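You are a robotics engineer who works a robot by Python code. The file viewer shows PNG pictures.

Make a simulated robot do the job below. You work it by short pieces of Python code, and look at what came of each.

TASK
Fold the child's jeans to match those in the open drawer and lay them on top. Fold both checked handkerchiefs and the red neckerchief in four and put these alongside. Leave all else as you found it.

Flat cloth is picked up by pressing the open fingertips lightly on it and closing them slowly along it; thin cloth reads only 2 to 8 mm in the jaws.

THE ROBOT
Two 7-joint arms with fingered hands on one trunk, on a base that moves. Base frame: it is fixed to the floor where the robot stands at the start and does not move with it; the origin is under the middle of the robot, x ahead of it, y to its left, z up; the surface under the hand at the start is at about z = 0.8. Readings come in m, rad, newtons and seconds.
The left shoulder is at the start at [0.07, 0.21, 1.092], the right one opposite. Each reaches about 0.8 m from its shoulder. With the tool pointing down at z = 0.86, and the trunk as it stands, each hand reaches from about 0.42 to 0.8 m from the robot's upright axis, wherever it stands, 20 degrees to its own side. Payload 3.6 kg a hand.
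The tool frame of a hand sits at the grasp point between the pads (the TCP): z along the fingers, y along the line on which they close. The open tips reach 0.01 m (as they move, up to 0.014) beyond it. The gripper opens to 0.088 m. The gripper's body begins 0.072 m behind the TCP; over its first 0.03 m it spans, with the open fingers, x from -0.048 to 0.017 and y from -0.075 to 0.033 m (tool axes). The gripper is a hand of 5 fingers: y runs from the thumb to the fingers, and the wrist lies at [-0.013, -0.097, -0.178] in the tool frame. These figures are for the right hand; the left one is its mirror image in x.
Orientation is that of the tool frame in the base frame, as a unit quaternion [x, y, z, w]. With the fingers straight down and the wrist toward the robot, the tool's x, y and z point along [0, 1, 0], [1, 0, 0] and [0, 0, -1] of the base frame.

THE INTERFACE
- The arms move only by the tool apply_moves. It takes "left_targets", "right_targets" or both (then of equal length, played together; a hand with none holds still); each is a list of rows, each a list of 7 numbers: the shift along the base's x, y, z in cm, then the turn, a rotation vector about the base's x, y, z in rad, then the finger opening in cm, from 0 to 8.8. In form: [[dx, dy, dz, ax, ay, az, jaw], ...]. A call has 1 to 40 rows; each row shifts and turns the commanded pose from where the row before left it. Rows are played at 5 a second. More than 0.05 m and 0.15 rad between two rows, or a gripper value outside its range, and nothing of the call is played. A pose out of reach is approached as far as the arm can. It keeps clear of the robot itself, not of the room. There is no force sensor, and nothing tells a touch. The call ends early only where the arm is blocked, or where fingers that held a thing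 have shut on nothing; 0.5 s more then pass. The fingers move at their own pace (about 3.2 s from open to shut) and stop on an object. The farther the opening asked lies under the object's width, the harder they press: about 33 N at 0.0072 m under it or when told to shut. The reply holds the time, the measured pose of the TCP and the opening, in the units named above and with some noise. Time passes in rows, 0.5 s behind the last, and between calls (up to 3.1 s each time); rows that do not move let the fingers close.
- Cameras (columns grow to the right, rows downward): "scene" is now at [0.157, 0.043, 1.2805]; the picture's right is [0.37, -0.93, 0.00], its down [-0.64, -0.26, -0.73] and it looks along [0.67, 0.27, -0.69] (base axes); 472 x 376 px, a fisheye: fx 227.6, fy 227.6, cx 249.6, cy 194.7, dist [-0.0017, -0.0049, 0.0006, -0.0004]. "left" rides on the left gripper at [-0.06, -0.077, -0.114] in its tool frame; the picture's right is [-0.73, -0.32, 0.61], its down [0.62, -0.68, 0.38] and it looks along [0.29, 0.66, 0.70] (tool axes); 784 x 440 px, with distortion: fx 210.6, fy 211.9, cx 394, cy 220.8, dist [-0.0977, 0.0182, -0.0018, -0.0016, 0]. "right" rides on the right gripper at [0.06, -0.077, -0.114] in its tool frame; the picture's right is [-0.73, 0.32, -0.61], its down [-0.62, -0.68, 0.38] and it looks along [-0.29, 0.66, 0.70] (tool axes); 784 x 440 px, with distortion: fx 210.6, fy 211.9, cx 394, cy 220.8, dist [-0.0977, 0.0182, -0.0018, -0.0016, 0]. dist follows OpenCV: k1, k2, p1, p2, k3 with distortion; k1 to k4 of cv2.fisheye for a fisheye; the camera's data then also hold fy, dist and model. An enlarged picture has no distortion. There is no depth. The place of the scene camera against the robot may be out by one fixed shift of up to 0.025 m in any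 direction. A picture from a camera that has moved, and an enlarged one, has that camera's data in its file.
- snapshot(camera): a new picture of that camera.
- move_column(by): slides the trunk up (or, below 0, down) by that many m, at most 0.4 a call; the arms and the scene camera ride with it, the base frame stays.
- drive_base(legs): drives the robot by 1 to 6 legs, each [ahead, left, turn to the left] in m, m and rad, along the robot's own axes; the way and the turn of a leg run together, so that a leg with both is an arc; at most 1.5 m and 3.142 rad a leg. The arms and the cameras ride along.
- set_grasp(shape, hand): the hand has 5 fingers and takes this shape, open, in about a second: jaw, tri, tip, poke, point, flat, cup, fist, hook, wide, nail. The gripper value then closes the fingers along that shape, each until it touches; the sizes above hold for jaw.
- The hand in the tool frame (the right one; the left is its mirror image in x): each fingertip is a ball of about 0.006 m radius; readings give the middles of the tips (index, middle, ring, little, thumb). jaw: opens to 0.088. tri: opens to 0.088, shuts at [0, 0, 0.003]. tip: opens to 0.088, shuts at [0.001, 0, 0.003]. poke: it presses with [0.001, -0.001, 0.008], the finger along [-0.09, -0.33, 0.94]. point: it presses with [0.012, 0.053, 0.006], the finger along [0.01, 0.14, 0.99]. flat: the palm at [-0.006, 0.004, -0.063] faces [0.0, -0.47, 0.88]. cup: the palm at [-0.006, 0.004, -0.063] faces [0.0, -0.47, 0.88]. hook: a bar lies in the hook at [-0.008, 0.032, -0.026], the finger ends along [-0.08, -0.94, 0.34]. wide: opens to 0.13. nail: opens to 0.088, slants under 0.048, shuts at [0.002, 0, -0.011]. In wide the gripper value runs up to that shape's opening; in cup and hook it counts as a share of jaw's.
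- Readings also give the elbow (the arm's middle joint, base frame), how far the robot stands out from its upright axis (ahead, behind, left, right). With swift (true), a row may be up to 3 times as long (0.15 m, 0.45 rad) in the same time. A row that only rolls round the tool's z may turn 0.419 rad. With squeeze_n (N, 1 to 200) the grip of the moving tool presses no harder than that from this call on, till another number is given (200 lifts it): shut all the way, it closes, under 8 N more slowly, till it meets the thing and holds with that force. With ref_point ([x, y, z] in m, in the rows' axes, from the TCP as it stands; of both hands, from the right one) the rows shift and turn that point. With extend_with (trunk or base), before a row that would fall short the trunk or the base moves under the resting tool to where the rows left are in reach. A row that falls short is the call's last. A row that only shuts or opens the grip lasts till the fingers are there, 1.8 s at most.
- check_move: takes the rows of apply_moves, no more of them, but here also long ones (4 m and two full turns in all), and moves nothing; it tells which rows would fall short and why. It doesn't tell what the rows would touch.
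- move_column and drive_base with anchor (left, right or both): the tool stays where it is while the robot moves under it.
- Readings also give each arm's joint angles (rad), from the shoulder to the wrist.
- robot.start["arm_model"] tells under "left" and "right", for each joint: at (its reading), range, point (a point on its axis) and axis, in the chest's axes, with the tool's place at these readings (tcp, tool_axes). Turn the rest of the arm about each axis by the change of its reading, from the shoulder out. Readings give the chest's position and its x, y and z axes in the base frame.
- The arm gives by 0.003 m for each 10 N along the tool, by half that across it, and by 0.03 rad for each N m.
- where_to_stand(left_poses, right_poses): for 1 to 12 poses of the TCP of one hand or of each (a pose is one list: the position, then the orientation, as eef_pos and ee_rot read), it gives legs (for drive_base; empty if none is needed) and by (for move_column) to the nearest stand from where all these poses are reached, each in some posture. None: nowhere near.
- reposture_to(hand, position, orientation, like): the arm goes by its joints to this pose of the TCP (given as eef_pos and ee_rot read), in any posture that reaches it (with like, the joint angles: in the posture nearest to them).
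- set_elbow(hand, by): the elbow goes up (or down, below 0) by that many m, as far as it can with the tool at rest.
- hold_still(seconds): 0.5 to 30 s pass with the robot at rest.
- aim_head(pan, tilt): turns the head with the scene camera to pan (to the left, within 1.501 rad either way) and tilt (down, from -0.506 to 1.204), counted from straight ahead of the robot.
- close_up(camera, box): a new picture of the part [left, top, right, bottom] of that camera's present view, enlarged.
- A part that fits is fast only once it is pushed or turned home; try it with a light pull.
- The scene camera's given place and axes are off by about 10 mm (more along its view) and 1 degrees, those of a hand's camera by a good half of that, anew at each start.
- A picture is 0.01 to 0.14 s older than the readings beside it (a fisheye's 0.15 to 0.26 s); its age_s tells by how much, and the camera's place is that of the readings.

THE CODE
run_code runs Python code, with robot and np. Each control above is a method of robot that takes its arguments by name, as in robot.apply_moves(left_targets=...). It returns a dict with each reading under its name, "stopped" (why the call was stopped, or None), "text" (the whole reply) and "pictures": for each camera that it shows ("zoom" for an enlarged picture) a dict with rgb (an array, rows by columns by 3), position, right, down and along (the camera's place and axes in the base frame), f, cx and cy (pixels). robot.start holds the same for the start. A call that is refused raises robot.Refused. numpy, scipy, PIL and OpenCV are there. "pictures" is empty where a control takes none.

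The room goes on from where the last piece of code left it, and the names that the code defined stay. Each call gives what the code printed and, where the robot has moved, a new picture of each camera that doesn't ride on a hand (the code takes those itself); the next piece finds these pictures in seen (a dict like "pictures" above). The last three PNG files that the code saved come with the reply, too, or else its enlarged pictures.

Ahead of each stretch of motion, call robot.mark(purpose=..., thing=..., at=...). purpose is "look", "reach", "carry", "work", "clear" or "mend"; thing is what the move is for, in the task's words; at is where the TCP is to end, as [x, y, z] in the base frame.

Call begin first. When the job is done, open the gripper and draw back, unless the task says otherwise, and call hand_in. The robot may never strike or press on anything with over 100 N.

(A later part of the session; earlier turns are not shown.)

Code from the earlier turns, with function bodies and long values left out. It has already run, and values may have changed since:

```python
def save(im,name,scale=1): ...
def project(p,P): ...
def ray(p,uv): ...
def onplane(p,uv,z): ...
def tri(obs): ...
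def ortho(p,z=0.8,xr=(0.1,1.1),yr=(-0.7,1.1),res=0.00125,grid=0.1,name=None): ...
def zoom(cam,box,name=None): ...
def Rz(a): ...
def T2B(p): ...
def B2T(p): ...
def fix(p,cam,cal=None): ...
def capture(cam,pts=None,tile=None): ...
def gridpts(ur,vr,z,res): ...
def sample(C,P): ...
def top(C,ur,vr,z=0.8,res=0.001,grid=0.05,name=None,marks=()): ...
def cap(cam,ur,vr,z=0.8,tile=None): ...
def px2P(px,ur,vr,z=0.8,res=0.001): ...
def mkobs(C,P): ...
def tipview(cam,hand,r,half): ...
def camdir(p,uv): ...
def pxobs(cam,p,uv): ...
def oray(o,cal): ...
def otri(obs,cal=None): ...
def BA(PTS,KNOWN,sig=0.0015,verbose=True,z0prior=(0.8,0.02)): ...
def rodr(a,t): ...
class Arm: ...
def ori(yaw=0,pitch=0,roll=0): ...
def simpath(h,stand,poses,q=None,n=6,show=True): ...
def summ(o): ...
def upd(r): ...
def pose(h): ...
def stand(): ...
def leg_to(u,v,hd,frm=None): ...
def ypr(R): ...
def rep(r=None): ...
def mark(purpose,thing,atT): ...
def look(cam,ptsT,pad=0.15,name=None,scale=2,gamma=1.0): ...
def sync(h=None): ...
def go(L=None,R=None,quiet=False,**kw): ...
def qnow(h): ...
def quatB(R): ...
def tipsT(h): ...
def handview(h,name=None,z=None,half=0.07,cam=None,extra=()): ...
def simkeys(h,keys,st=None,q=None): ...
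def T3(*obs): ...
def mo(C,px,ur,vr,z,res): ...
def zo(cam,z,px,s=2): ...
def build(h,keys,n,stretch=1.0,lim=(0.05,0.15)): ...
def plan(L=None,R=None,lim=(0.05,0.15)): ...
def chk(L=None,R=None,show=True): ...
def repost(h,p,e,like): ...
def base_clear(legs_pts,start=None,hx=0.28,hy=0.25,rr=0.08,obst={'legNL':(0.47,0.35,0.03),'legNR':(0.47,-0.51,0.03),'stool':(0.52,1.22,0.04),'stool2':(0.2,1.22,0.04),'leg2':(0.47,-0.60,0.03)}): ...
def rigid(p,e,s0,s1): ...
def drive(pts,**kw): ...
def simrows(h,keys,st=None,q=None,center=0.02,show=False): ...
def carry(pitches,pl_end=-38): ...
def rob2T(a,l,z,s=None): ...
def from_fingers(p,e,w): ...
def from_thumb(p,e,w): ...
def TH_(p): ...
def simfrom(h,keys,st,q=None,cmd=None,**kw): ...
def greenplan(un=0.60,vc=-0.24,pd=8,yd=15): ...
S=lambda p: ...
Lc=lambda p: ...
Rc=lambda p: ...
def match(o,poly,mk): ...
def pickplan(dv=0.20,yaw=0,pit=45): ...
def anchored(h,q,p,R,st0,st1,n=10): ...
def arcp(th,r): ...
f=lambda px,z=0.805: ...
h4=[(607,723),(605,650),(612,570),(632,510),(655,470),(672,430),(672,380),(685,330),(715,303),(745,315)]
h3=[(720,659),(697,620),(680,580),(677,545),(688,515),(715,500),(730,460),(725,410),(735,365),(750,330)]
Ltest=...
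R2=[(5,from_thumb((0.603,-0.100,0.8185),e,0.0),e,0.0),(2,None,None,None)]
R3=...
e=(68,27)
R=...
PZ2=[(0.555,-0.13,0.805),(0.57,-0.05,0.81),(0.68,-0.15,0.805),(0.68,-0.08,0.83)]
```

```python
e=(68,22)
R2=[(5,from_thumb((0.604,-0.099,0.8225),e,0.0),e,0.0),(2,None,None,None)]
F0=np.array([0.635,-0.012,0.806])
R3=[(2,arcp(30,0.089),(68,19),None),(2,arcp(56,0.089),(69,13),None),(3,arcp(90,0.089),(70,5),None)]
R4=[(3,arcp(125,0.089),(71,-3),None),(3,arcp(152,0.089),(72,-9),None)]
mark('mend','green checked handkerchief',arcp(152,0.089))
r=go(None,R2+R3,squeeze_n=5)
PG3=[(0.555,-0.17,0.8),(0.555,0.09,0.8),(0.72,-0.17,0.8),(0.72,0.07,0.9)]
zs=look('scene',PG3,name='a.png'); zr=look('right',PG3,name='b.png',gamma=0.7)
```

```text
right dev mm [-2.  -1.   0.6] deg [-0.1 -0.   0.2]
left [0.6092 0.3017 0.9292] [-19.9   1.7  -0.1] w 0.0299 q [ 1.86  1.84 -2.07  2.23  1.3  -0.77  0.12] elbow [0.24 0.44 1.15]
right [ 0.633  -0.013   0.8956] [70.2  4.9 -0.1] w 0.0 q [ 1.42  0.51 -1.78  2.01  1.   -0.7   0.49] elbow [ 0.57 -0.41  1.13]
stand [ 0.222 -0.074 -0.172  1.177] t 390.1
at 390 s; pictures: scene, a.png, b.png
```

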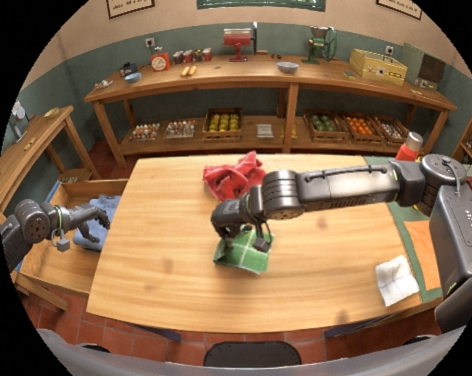

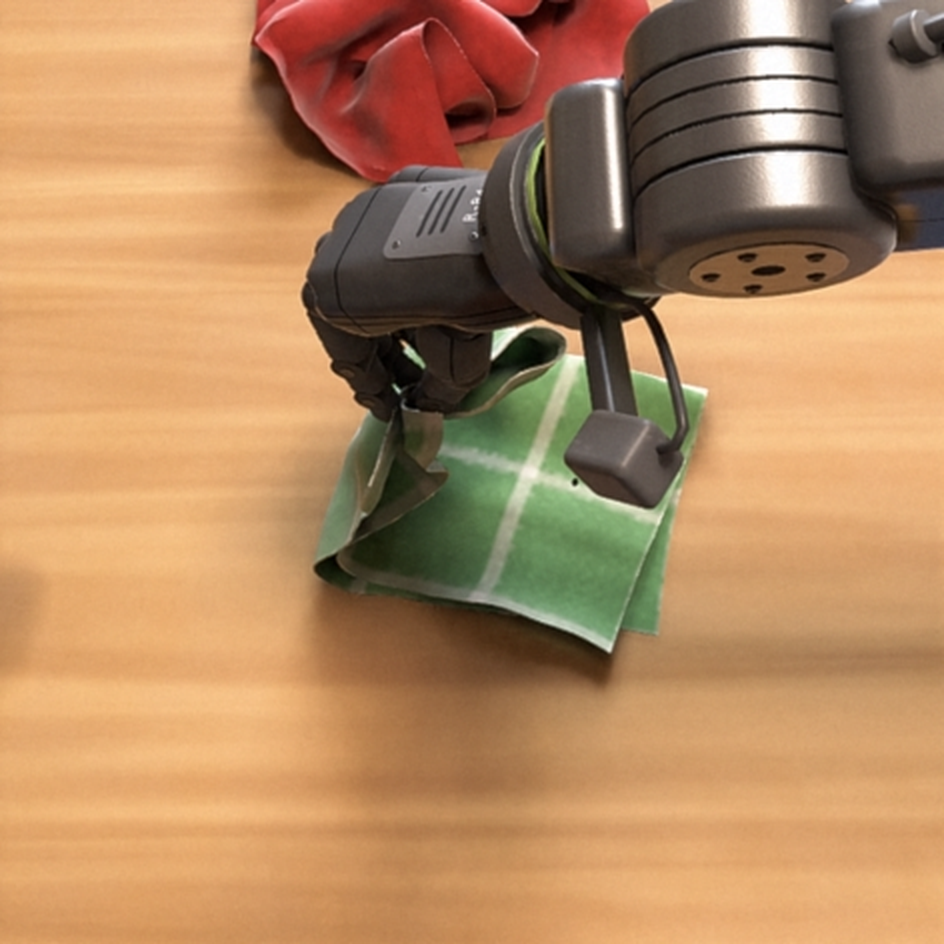

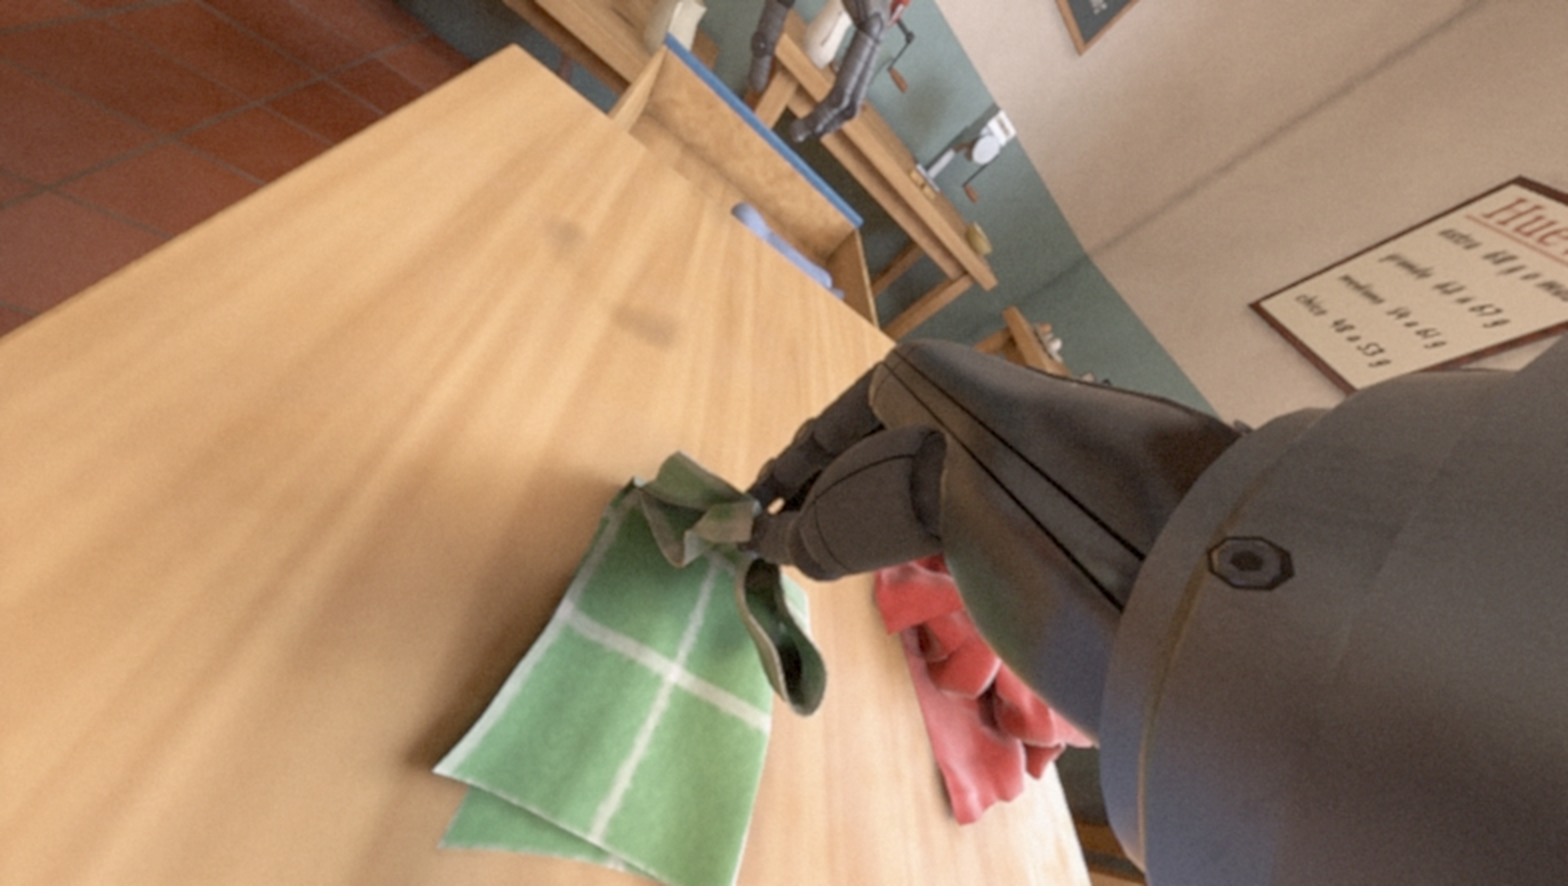

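```python
R4=[(3,arcp(122,0.097),(71,-3),None),(3,arcp(146,0.102),(72,-9),None),(2,arcp(161,0.104),(72,-11),None)]
if chk(None,R4):
    go(None,R4)
    PG3=[(0.56,-0.14,0.8),(0.58,0.13,0.8),(0.70,-0.14,0.8),(0.75,0.10,0.84)]
    zs=look('scene',PG3,name='a.png'); zr=look('right',PG3,name='b.png',gamma=0.7); zl=look('left',PG3,name='c.png')
```

```text
check (8 rows): every row is in reach
right dev mm [-1.1 -1.1  0. ] deg [0.3 0.1 0.2]
left [0.6093 0.3019 0.929 ] [-19.9   1.7  -0.1] w 0.0299 q [ 1.86  1.84 -2.06  2.24  1.3  -0.78  0.12] elbow [0.24 0.44 1.15]
right [0.6675 0.0793 0.8399] [ 72.3 -10.8   0.2] w 0.0 q [ 1.4   0.01 -1.83  1.4   1.35 -0.84  0.22] elbow [ 0.59 -0.26  1.12]
stand [ 0.222 -0.073 -0.172  1.175] t 393.1
at 393 s; pictures: scene, a.png, b.png, c.png
```

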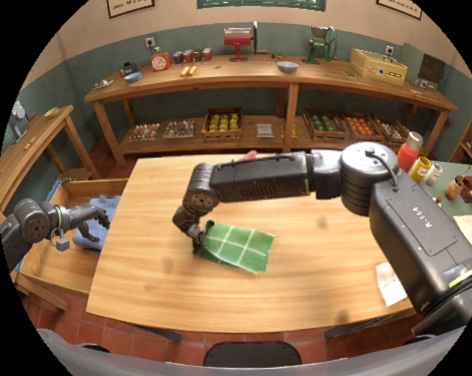

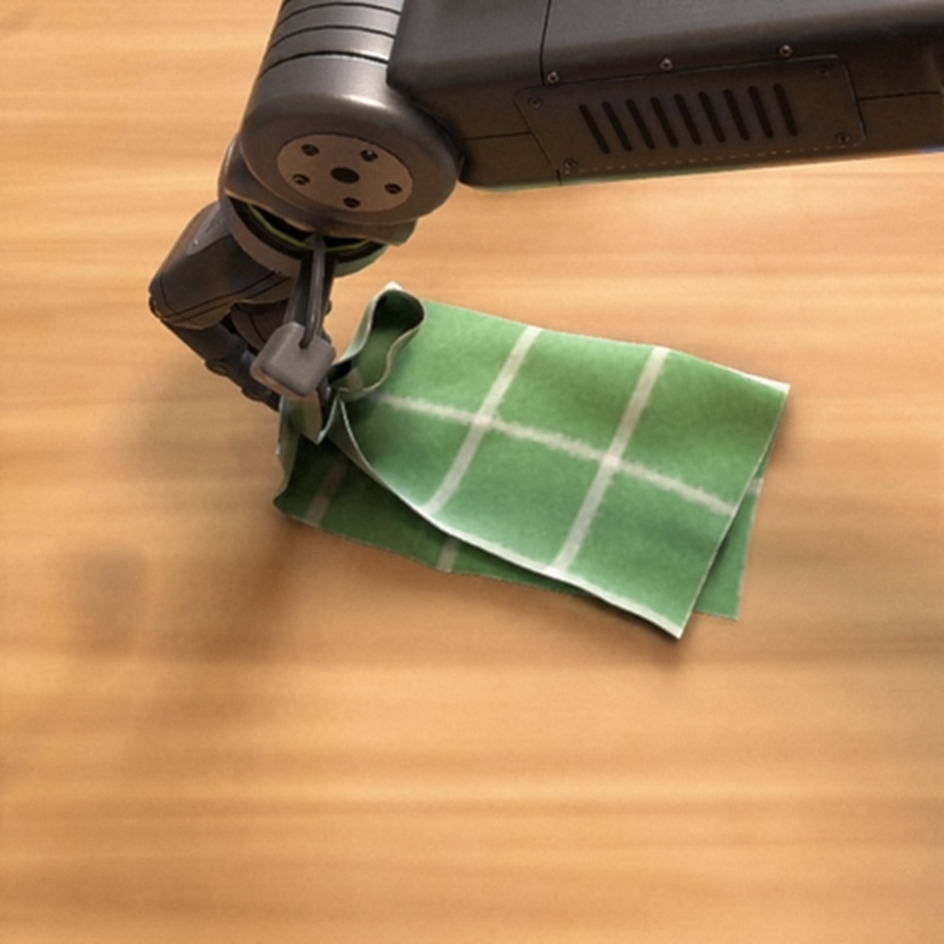

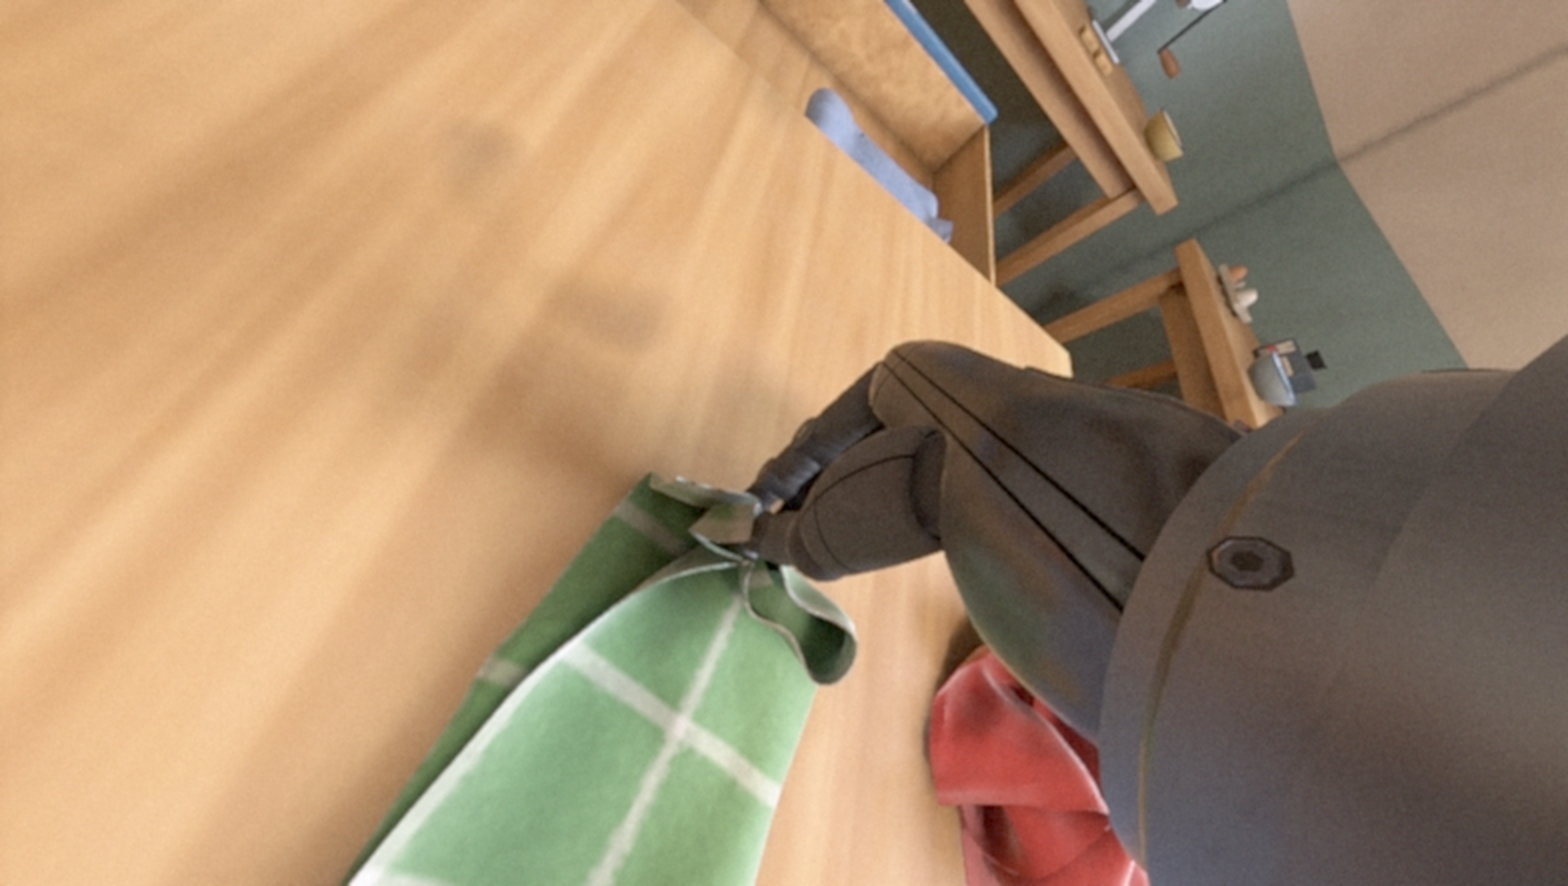

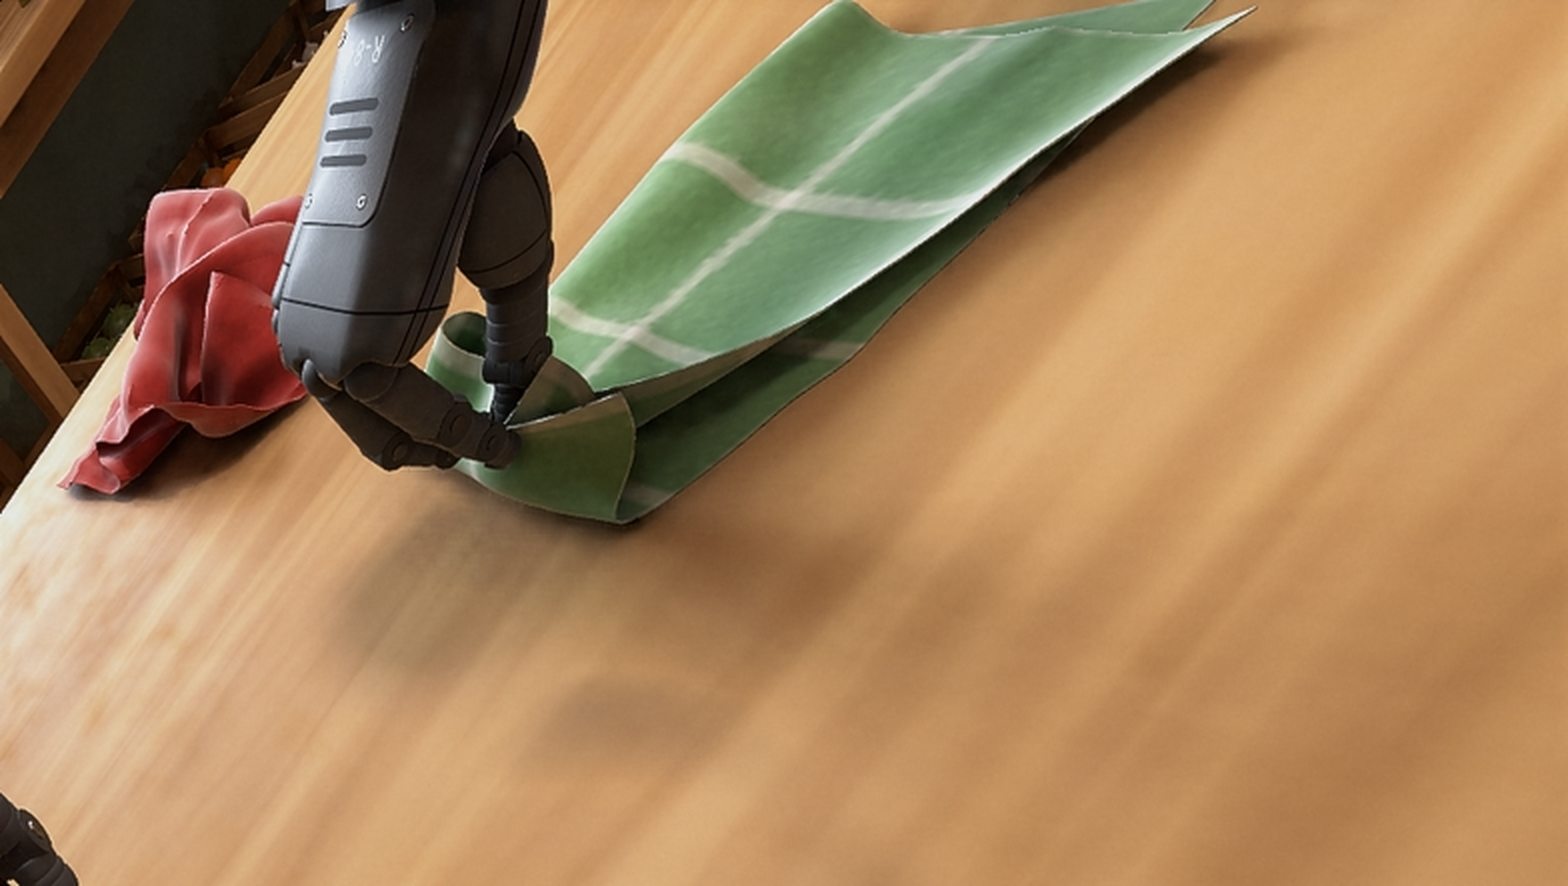

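```python
t1=np.array([0.652,0.074,0.8225])
R=[(3,from_thumb(t1,(72,-4),0.0),(72,-4),0.0),(6,from_thumb(t1,(72,4),0.05),(72,4),0.05),(1,None,None,None)]
R2=[(4,from_thumb(t1+[0.004,0.04,-0.002],(72,6),0.05),(72,6),0.05)]
simrows('right',R+R2)
if chk(None,R):
    mark('clear','green checked handkerchief',R[1][1])
    go(None,R)
    zs=look('scene',PG3,name='a.png'); zr=look('right',PG3,name='b.png',gamma=0.7); zl=look('left',PG3,name='c.png')
```

```text
right err 0.000 margin 0.36 j2 q6 -0.81..-0.60 q2max 0.08 elbow zmin 1.07 end [ 1.23 -0.04 -1.76  1.33  1.07 -0.6   0.3 ] [ 0.58 -0.24  1.07]
check (10 rows): every row is in reach
right dev mm [-1.3 -1.3 -0.3] deg [0.  0.1 0.2]
left [0.6093 0.3019 0.929 ] [-19.9   1.7  -0.1] w 0.0299 q [ 1.87  1.84 -2.1   2.23  1.28 -0.76  0.12] elbow [0.24 0.44 1.15]
right [0.6602 0.102  0.8264] [72.2  4.   0.1] w 0.0494 q [ 1.28  0.08 -1.82  1.48  1.04 -0.59  0.38] elbow [ 0.58 -0.28  1.09]
stand [ 0.222 -0.074 -0.172  1.184] t 395.6
at 396 s; pictures: scene, a.png, b.png, c.png
```

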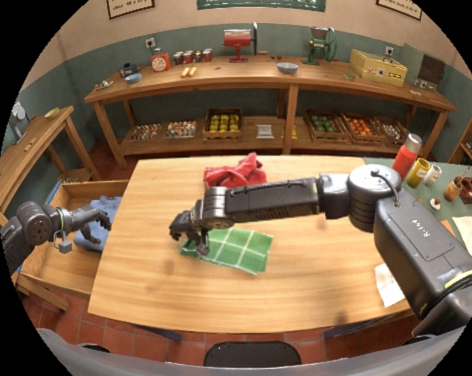

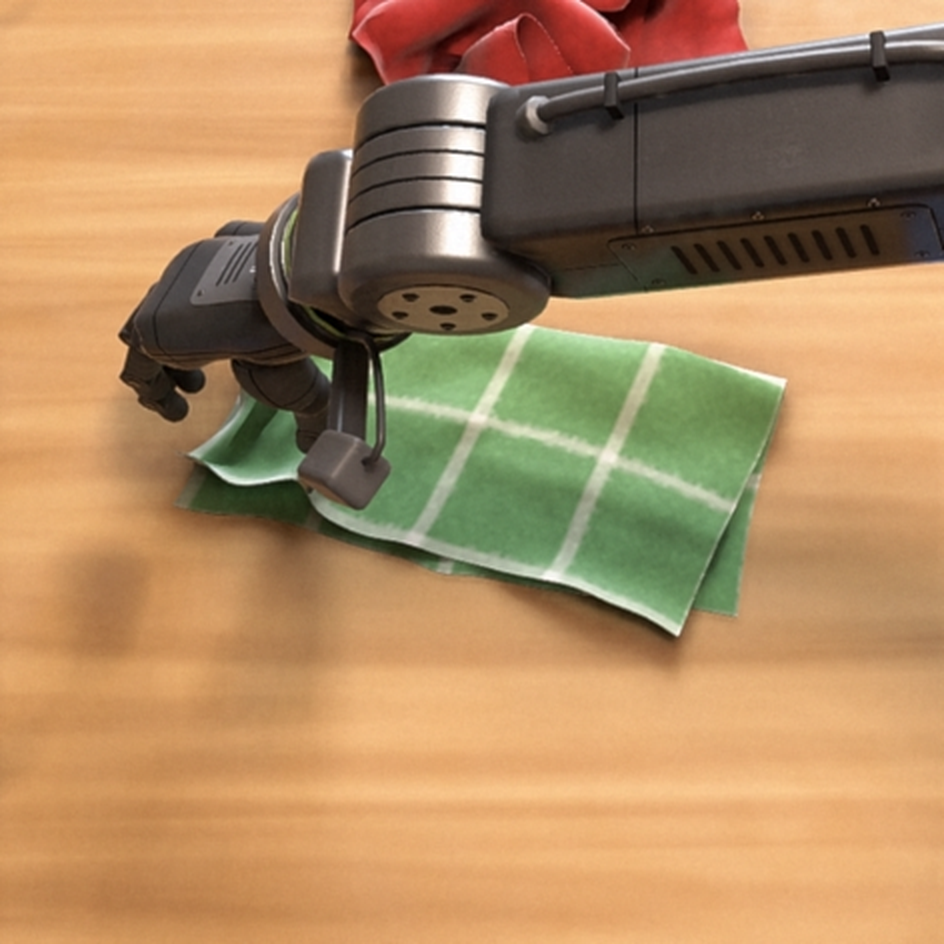

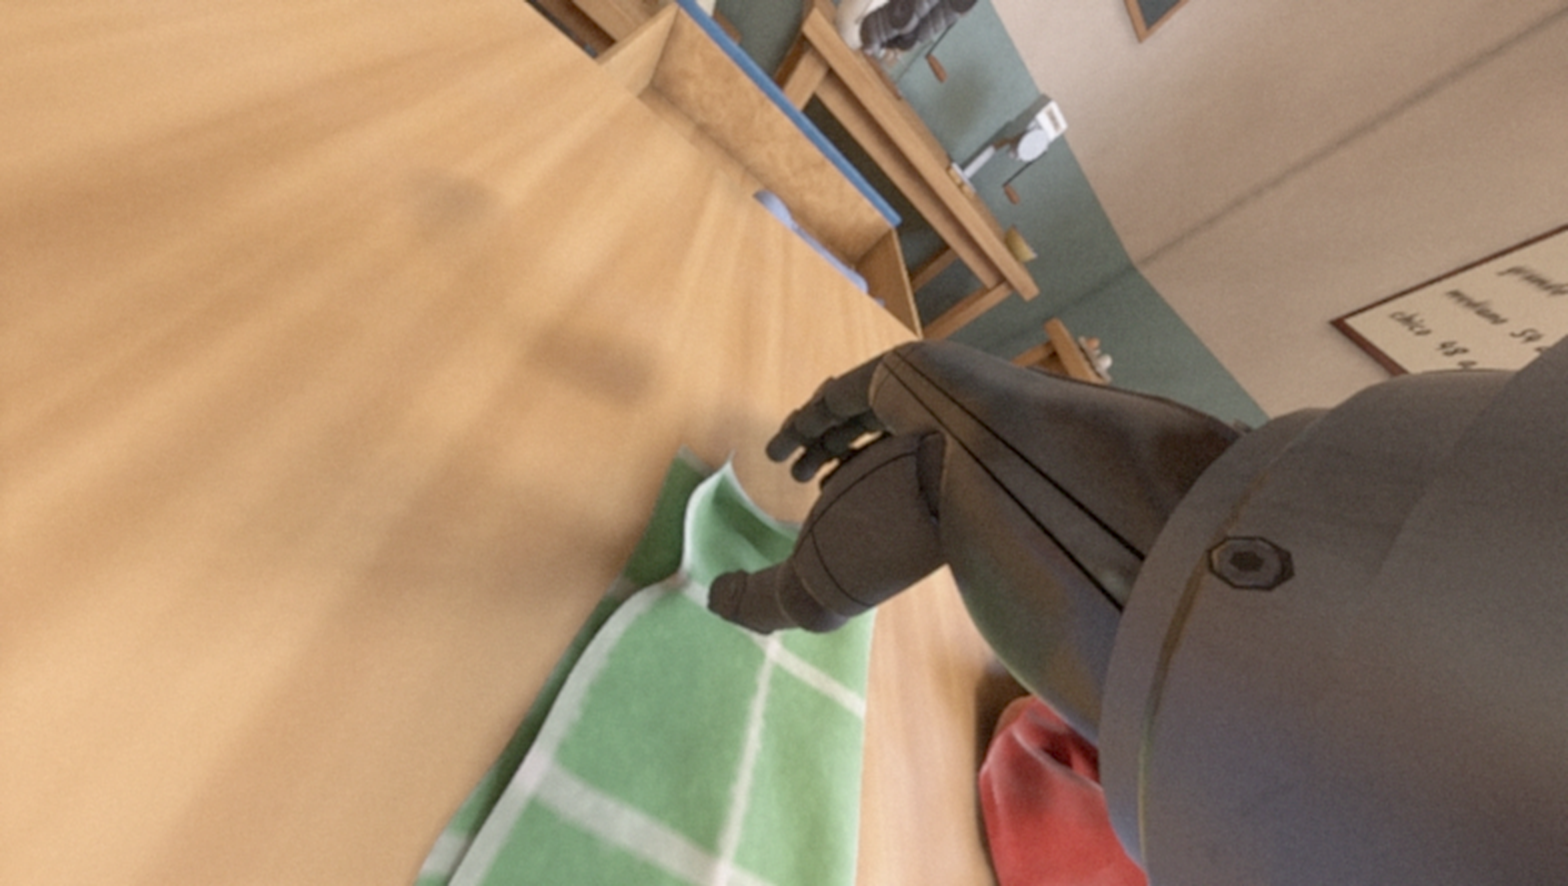

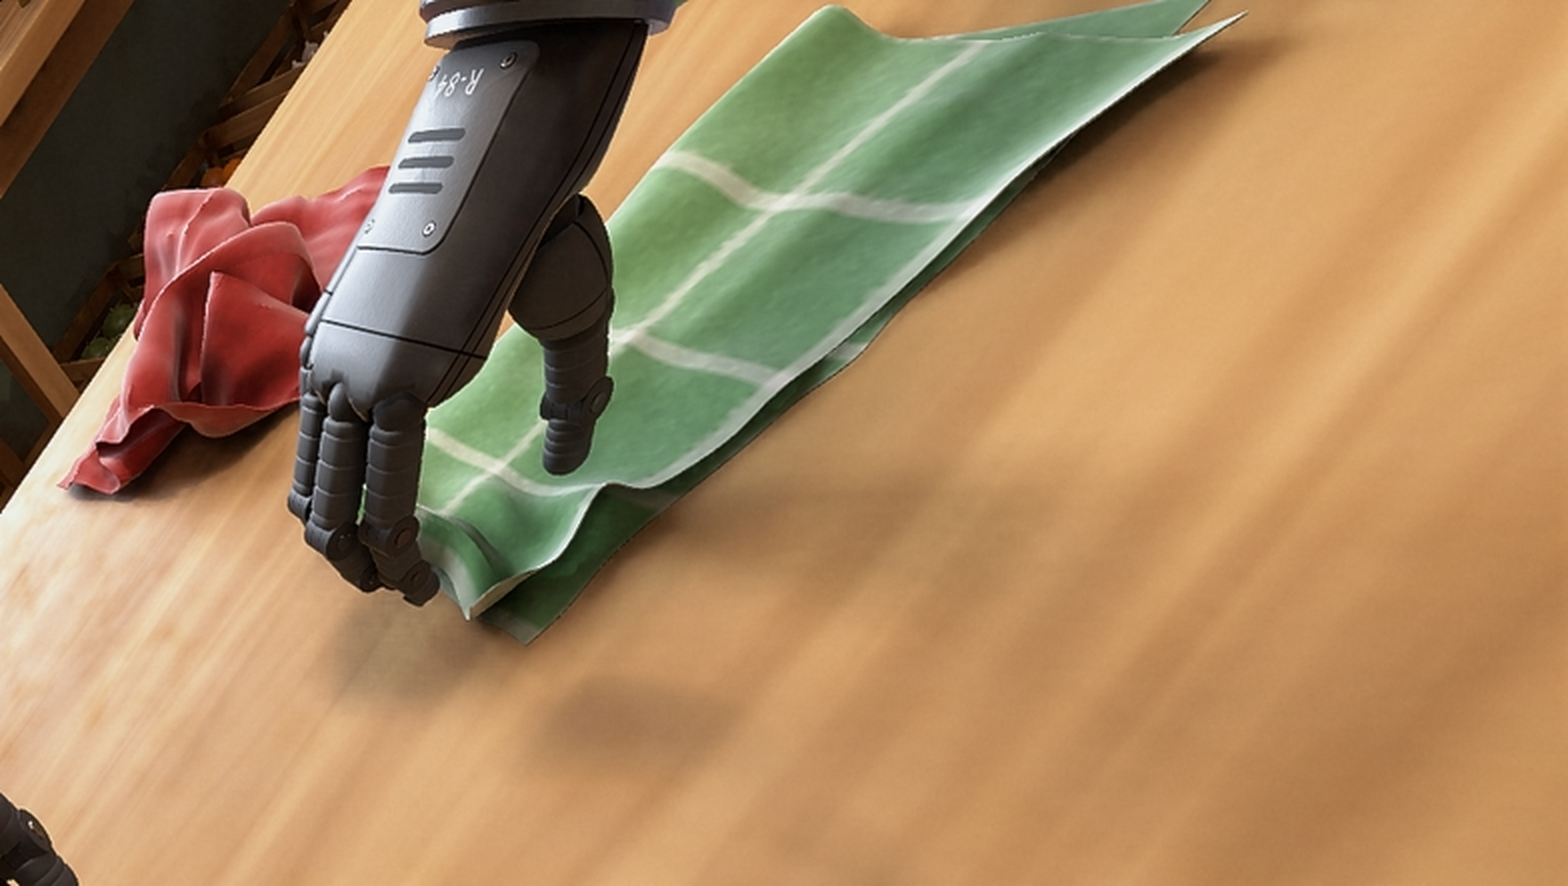

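```python
print('4th',T3(S((175,505)),Rc((681,450)),Lc((527,645))))
print('3rd',T3(S((187,455)),Rc((733,452)),Lc((470,620))))
print('2nd',T3(S((679,636)),Lc((1247,12))))
print('centre x',T3(S((478,420)),Lc((628,338))),'centre near',T3(S((415,541)),Lc((780,385))),'lower centre near',T3(S((445,572)),Lc((862,348))))
print('far corner',T3(S((786,380)),Lc((830,5))))
C=cap('scene',(0.52,0.80),(-0.17,0.17)); top(C,(0.52,0.80),(-0.17,0.17),z=0.805,res=0.0003,grid=0.02,name='a.png')
```

```text
4th (array([0.632, 0.133, 0.798]), array([1.1, 1.5, 0.5]))
3rd (array([0.651, 0.132, 0.808]), array([2.8, 2.3, 0.9]))
2nd (array([ 0.57 , -0.082,  0.807]), array([0.3, 0.3]))
centre x (array([0.67 , 0.005, 0.803]), array([0., 0.])) centre near (array([0.614, 0.028, 0.801]), array([0.2, 0.2])) lower centre near (array([0.601, 0.014, 0.8  ]), array([0.2, 0.2]))
far corner (array([ 0.679, -0.133,  0.814]), array([2.6, 2.6]))
at 396 s; pictures: a.png
```

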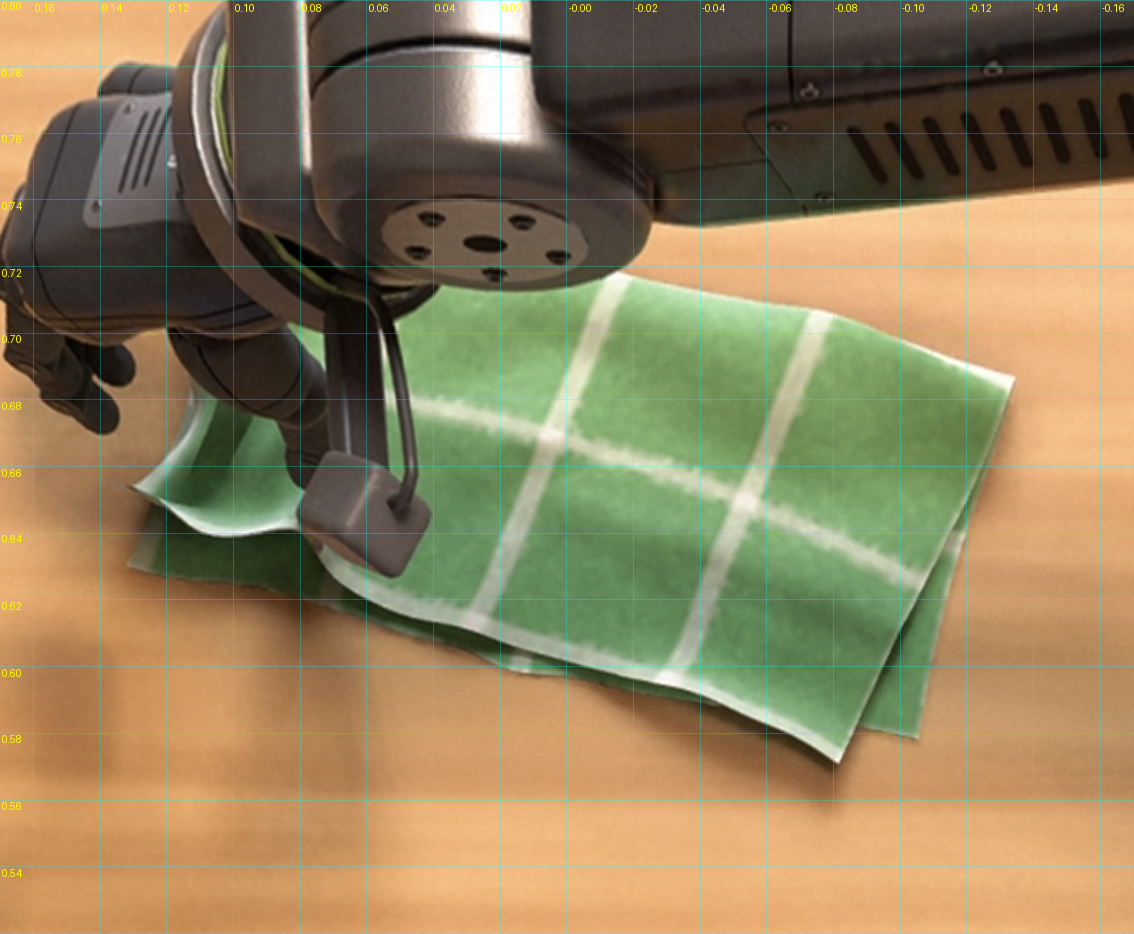

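```python
eL=(-104,0); wL=0.027
fpt=np.array([0.603,-0.1062,0.8085-0.0032])
PL=from_fingers(fpt,eL,wL); print(PL)
R=[(2,(0.660,0.095,0.865),(72,4),0.045),(4,(0.67,-0.06,0.91),(66,4),0.03),(6,(0.69,-0.30,0.92),(40,4),0.0),(5,None,None,None)]
L=[(4,(0.61,0.29,0.93),(-32,1),0.028),(6,(0.615,0.12,0.92),(-78,0),wL),(5,PL+[0.002,0.012,0.055],eL,wL),(2,PL+[0.001,0.0005,0.016],eL,wL)]
simrows('left',L); simrows('right',R)
if chk(L,R):
    mark('mend','green checked handkerchief',PL)
    go(L,R)
    PZ3=[(0.56,-0.12,0.8),(0.57,-0.05,0.8),(0.66,-0.14,0.8),(0.66,-0.05,0.82)]
    zs=look('scene',PZ3,name='a.png'); zl=look('left',PZ3,name='b.png',gamma=0.7); print(tipsT('left'))
    handview('left',name='c.png')
```

```text
[ 0.60771748 -0.08727923  0.8085    ]
left err 0.000 margin 0.32 j4 q6 -0.75..-0.61 q2max 1.82 elbow zmin 1.13 end [ 1.4   0.5  -1.95  1.79  1.76 -0.61 -0.74] [0.57 0.26 1.13]
right err 0.000 margin 0.41 j4 q6 -0.69..-0.62 q2max 1.27 elbow zmin 1.10 end [ 1.44  1.27 -1.75  2.09  1.23 -0.63  0.23] [ 0.4  -0.57  1.16]
check (19 rows): every row is in reach
left dev mm [-0.1 -1.7 -0.4] deg [-0.1 -0.1 -0.2]
right dev mm [-2.  -1.2  0.1] deg [ 0.2 -0.1 -0. ]
left [ 0.6087 -0.0885  0.8241] [-1.042e+02  1.000e-01  1.000e-01] w 0.0276 q [ 1.48  0.47 -2.05  1.8   1.83 -0.53 -0.75] elbow [0.57 0.25 1.14]
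right [ 0.688  -0.3012  0.9201] [40.   4.1  0.1] w 0.0 q [ 1.54  1.29 -1.85  2.11  1.24 -0.6   0.24] elbow [ 0.4  -0.57  1.17]
stand [ 0.222 -0.073 -0.172  1.183] t 400.9
[[ 0.5992031  -0.10592577  0.82113057]
 [ 0.61211633 -0.11032846  0.82175892]
 [ 0.62679828 -0.11424539  0.82478846]
 [ 0.63739597 -0.11835177  0.83451299]
 [ 0.61350383 -0.06818059  0.82135595]]
at 401 s; pictures: scene, a.png, b.png, c.png
```

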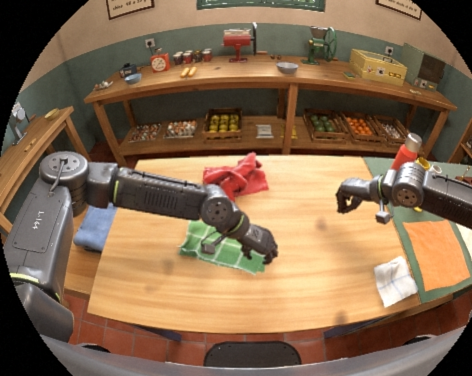

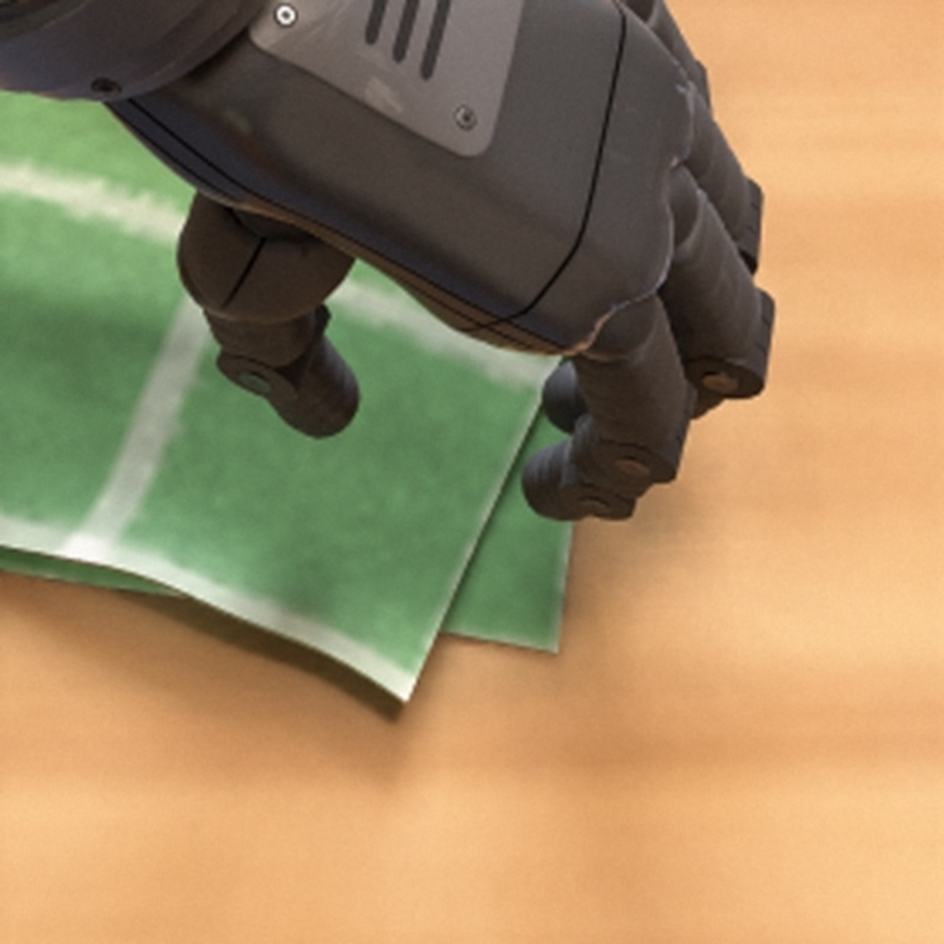

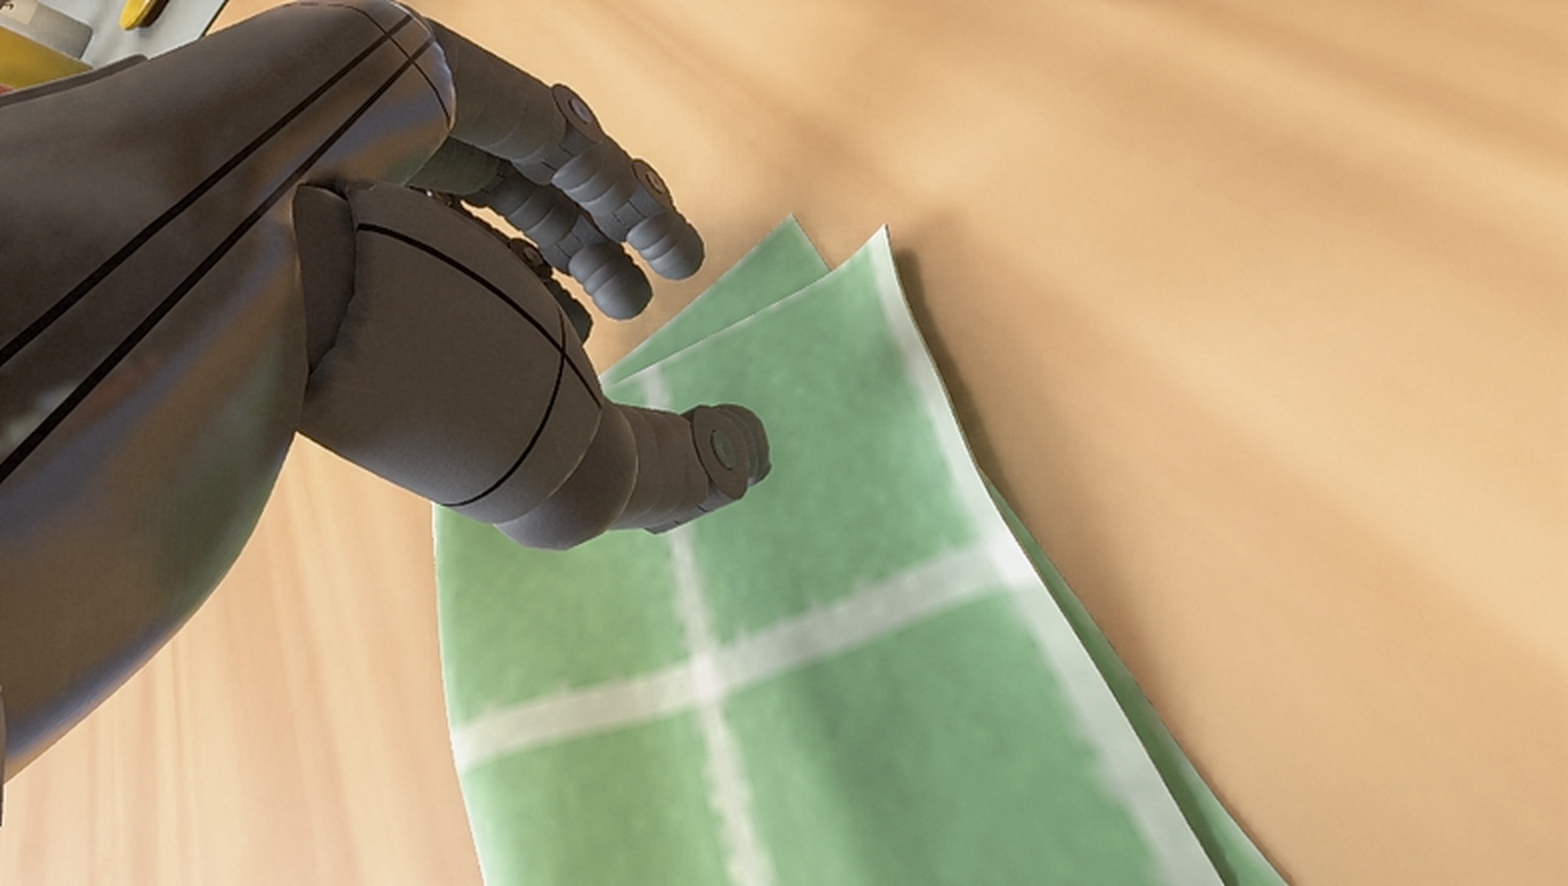

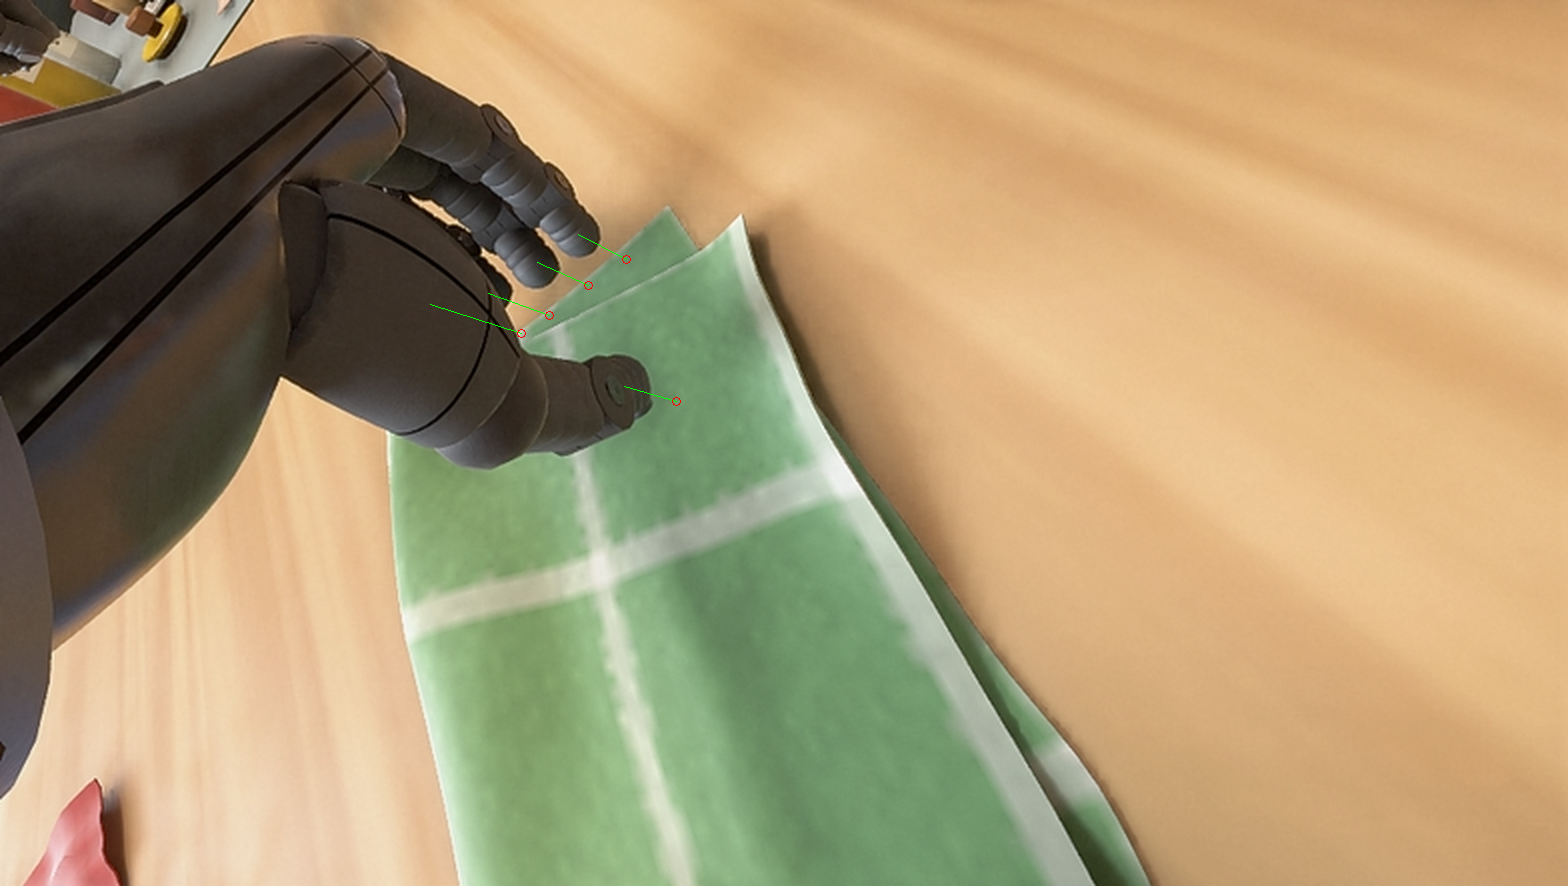

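```python
PL=np.array([0.6078,-0.0845,0.8085])
thL=PL+ori(*eL)@np.array([0,-wL/2-0.006,0.002]); print(thL)
Pc=from_thumb(thL,eL,0.0); print(Pc)
L=[(2,PL,eL,wL),(1,None,None,None),(8,Pc,eL,0.0),(2,None,None,None),(3,Pc+[0.001,0.002,0.028],(-104,3),0.0)]
mark('mend','green checked handkerchief',L[-1][1])
go(L,None,squeeze_n=8)
zs=look('scene',PZ3,name='a.png',gamma=0.7); zl=look('left',PZ3,name='b.png',gamma=0.7); zr=look('right',PZ3,name='c.png',gamma=0.7)
```

```text
[ 0.61251748 -0.06557923  0.8065    ]
[ 0.61106595 -0.07140101  0.8085    ]
left dev mm [-0.6 -1.  -0.8] deg [-0.1  0.1 -0.1]
left [ 0.6115 -0.0704  0.8357] [-1.041e+02  3.100e+00 -1.000e-01] w 0.0073 q [ 1.45  0.56 -1.99  1.83  1.91 -0.57 -0.87] elbow [0.56 0.28 1.14]
right [ 0.6879 -0.3009  0.9203] [39.9  4.2  0.2] w 0.0 q [ 1.54  1.29 -1.85  2.11  1.24 -0.6   0.24] elbow [ 0.4  -0.57  1.17]
stand [ 0.222 -0.073 -0.172  1.182] t 405.9
at 406 s; pictures: scene, a.png, b.png, c.png
```

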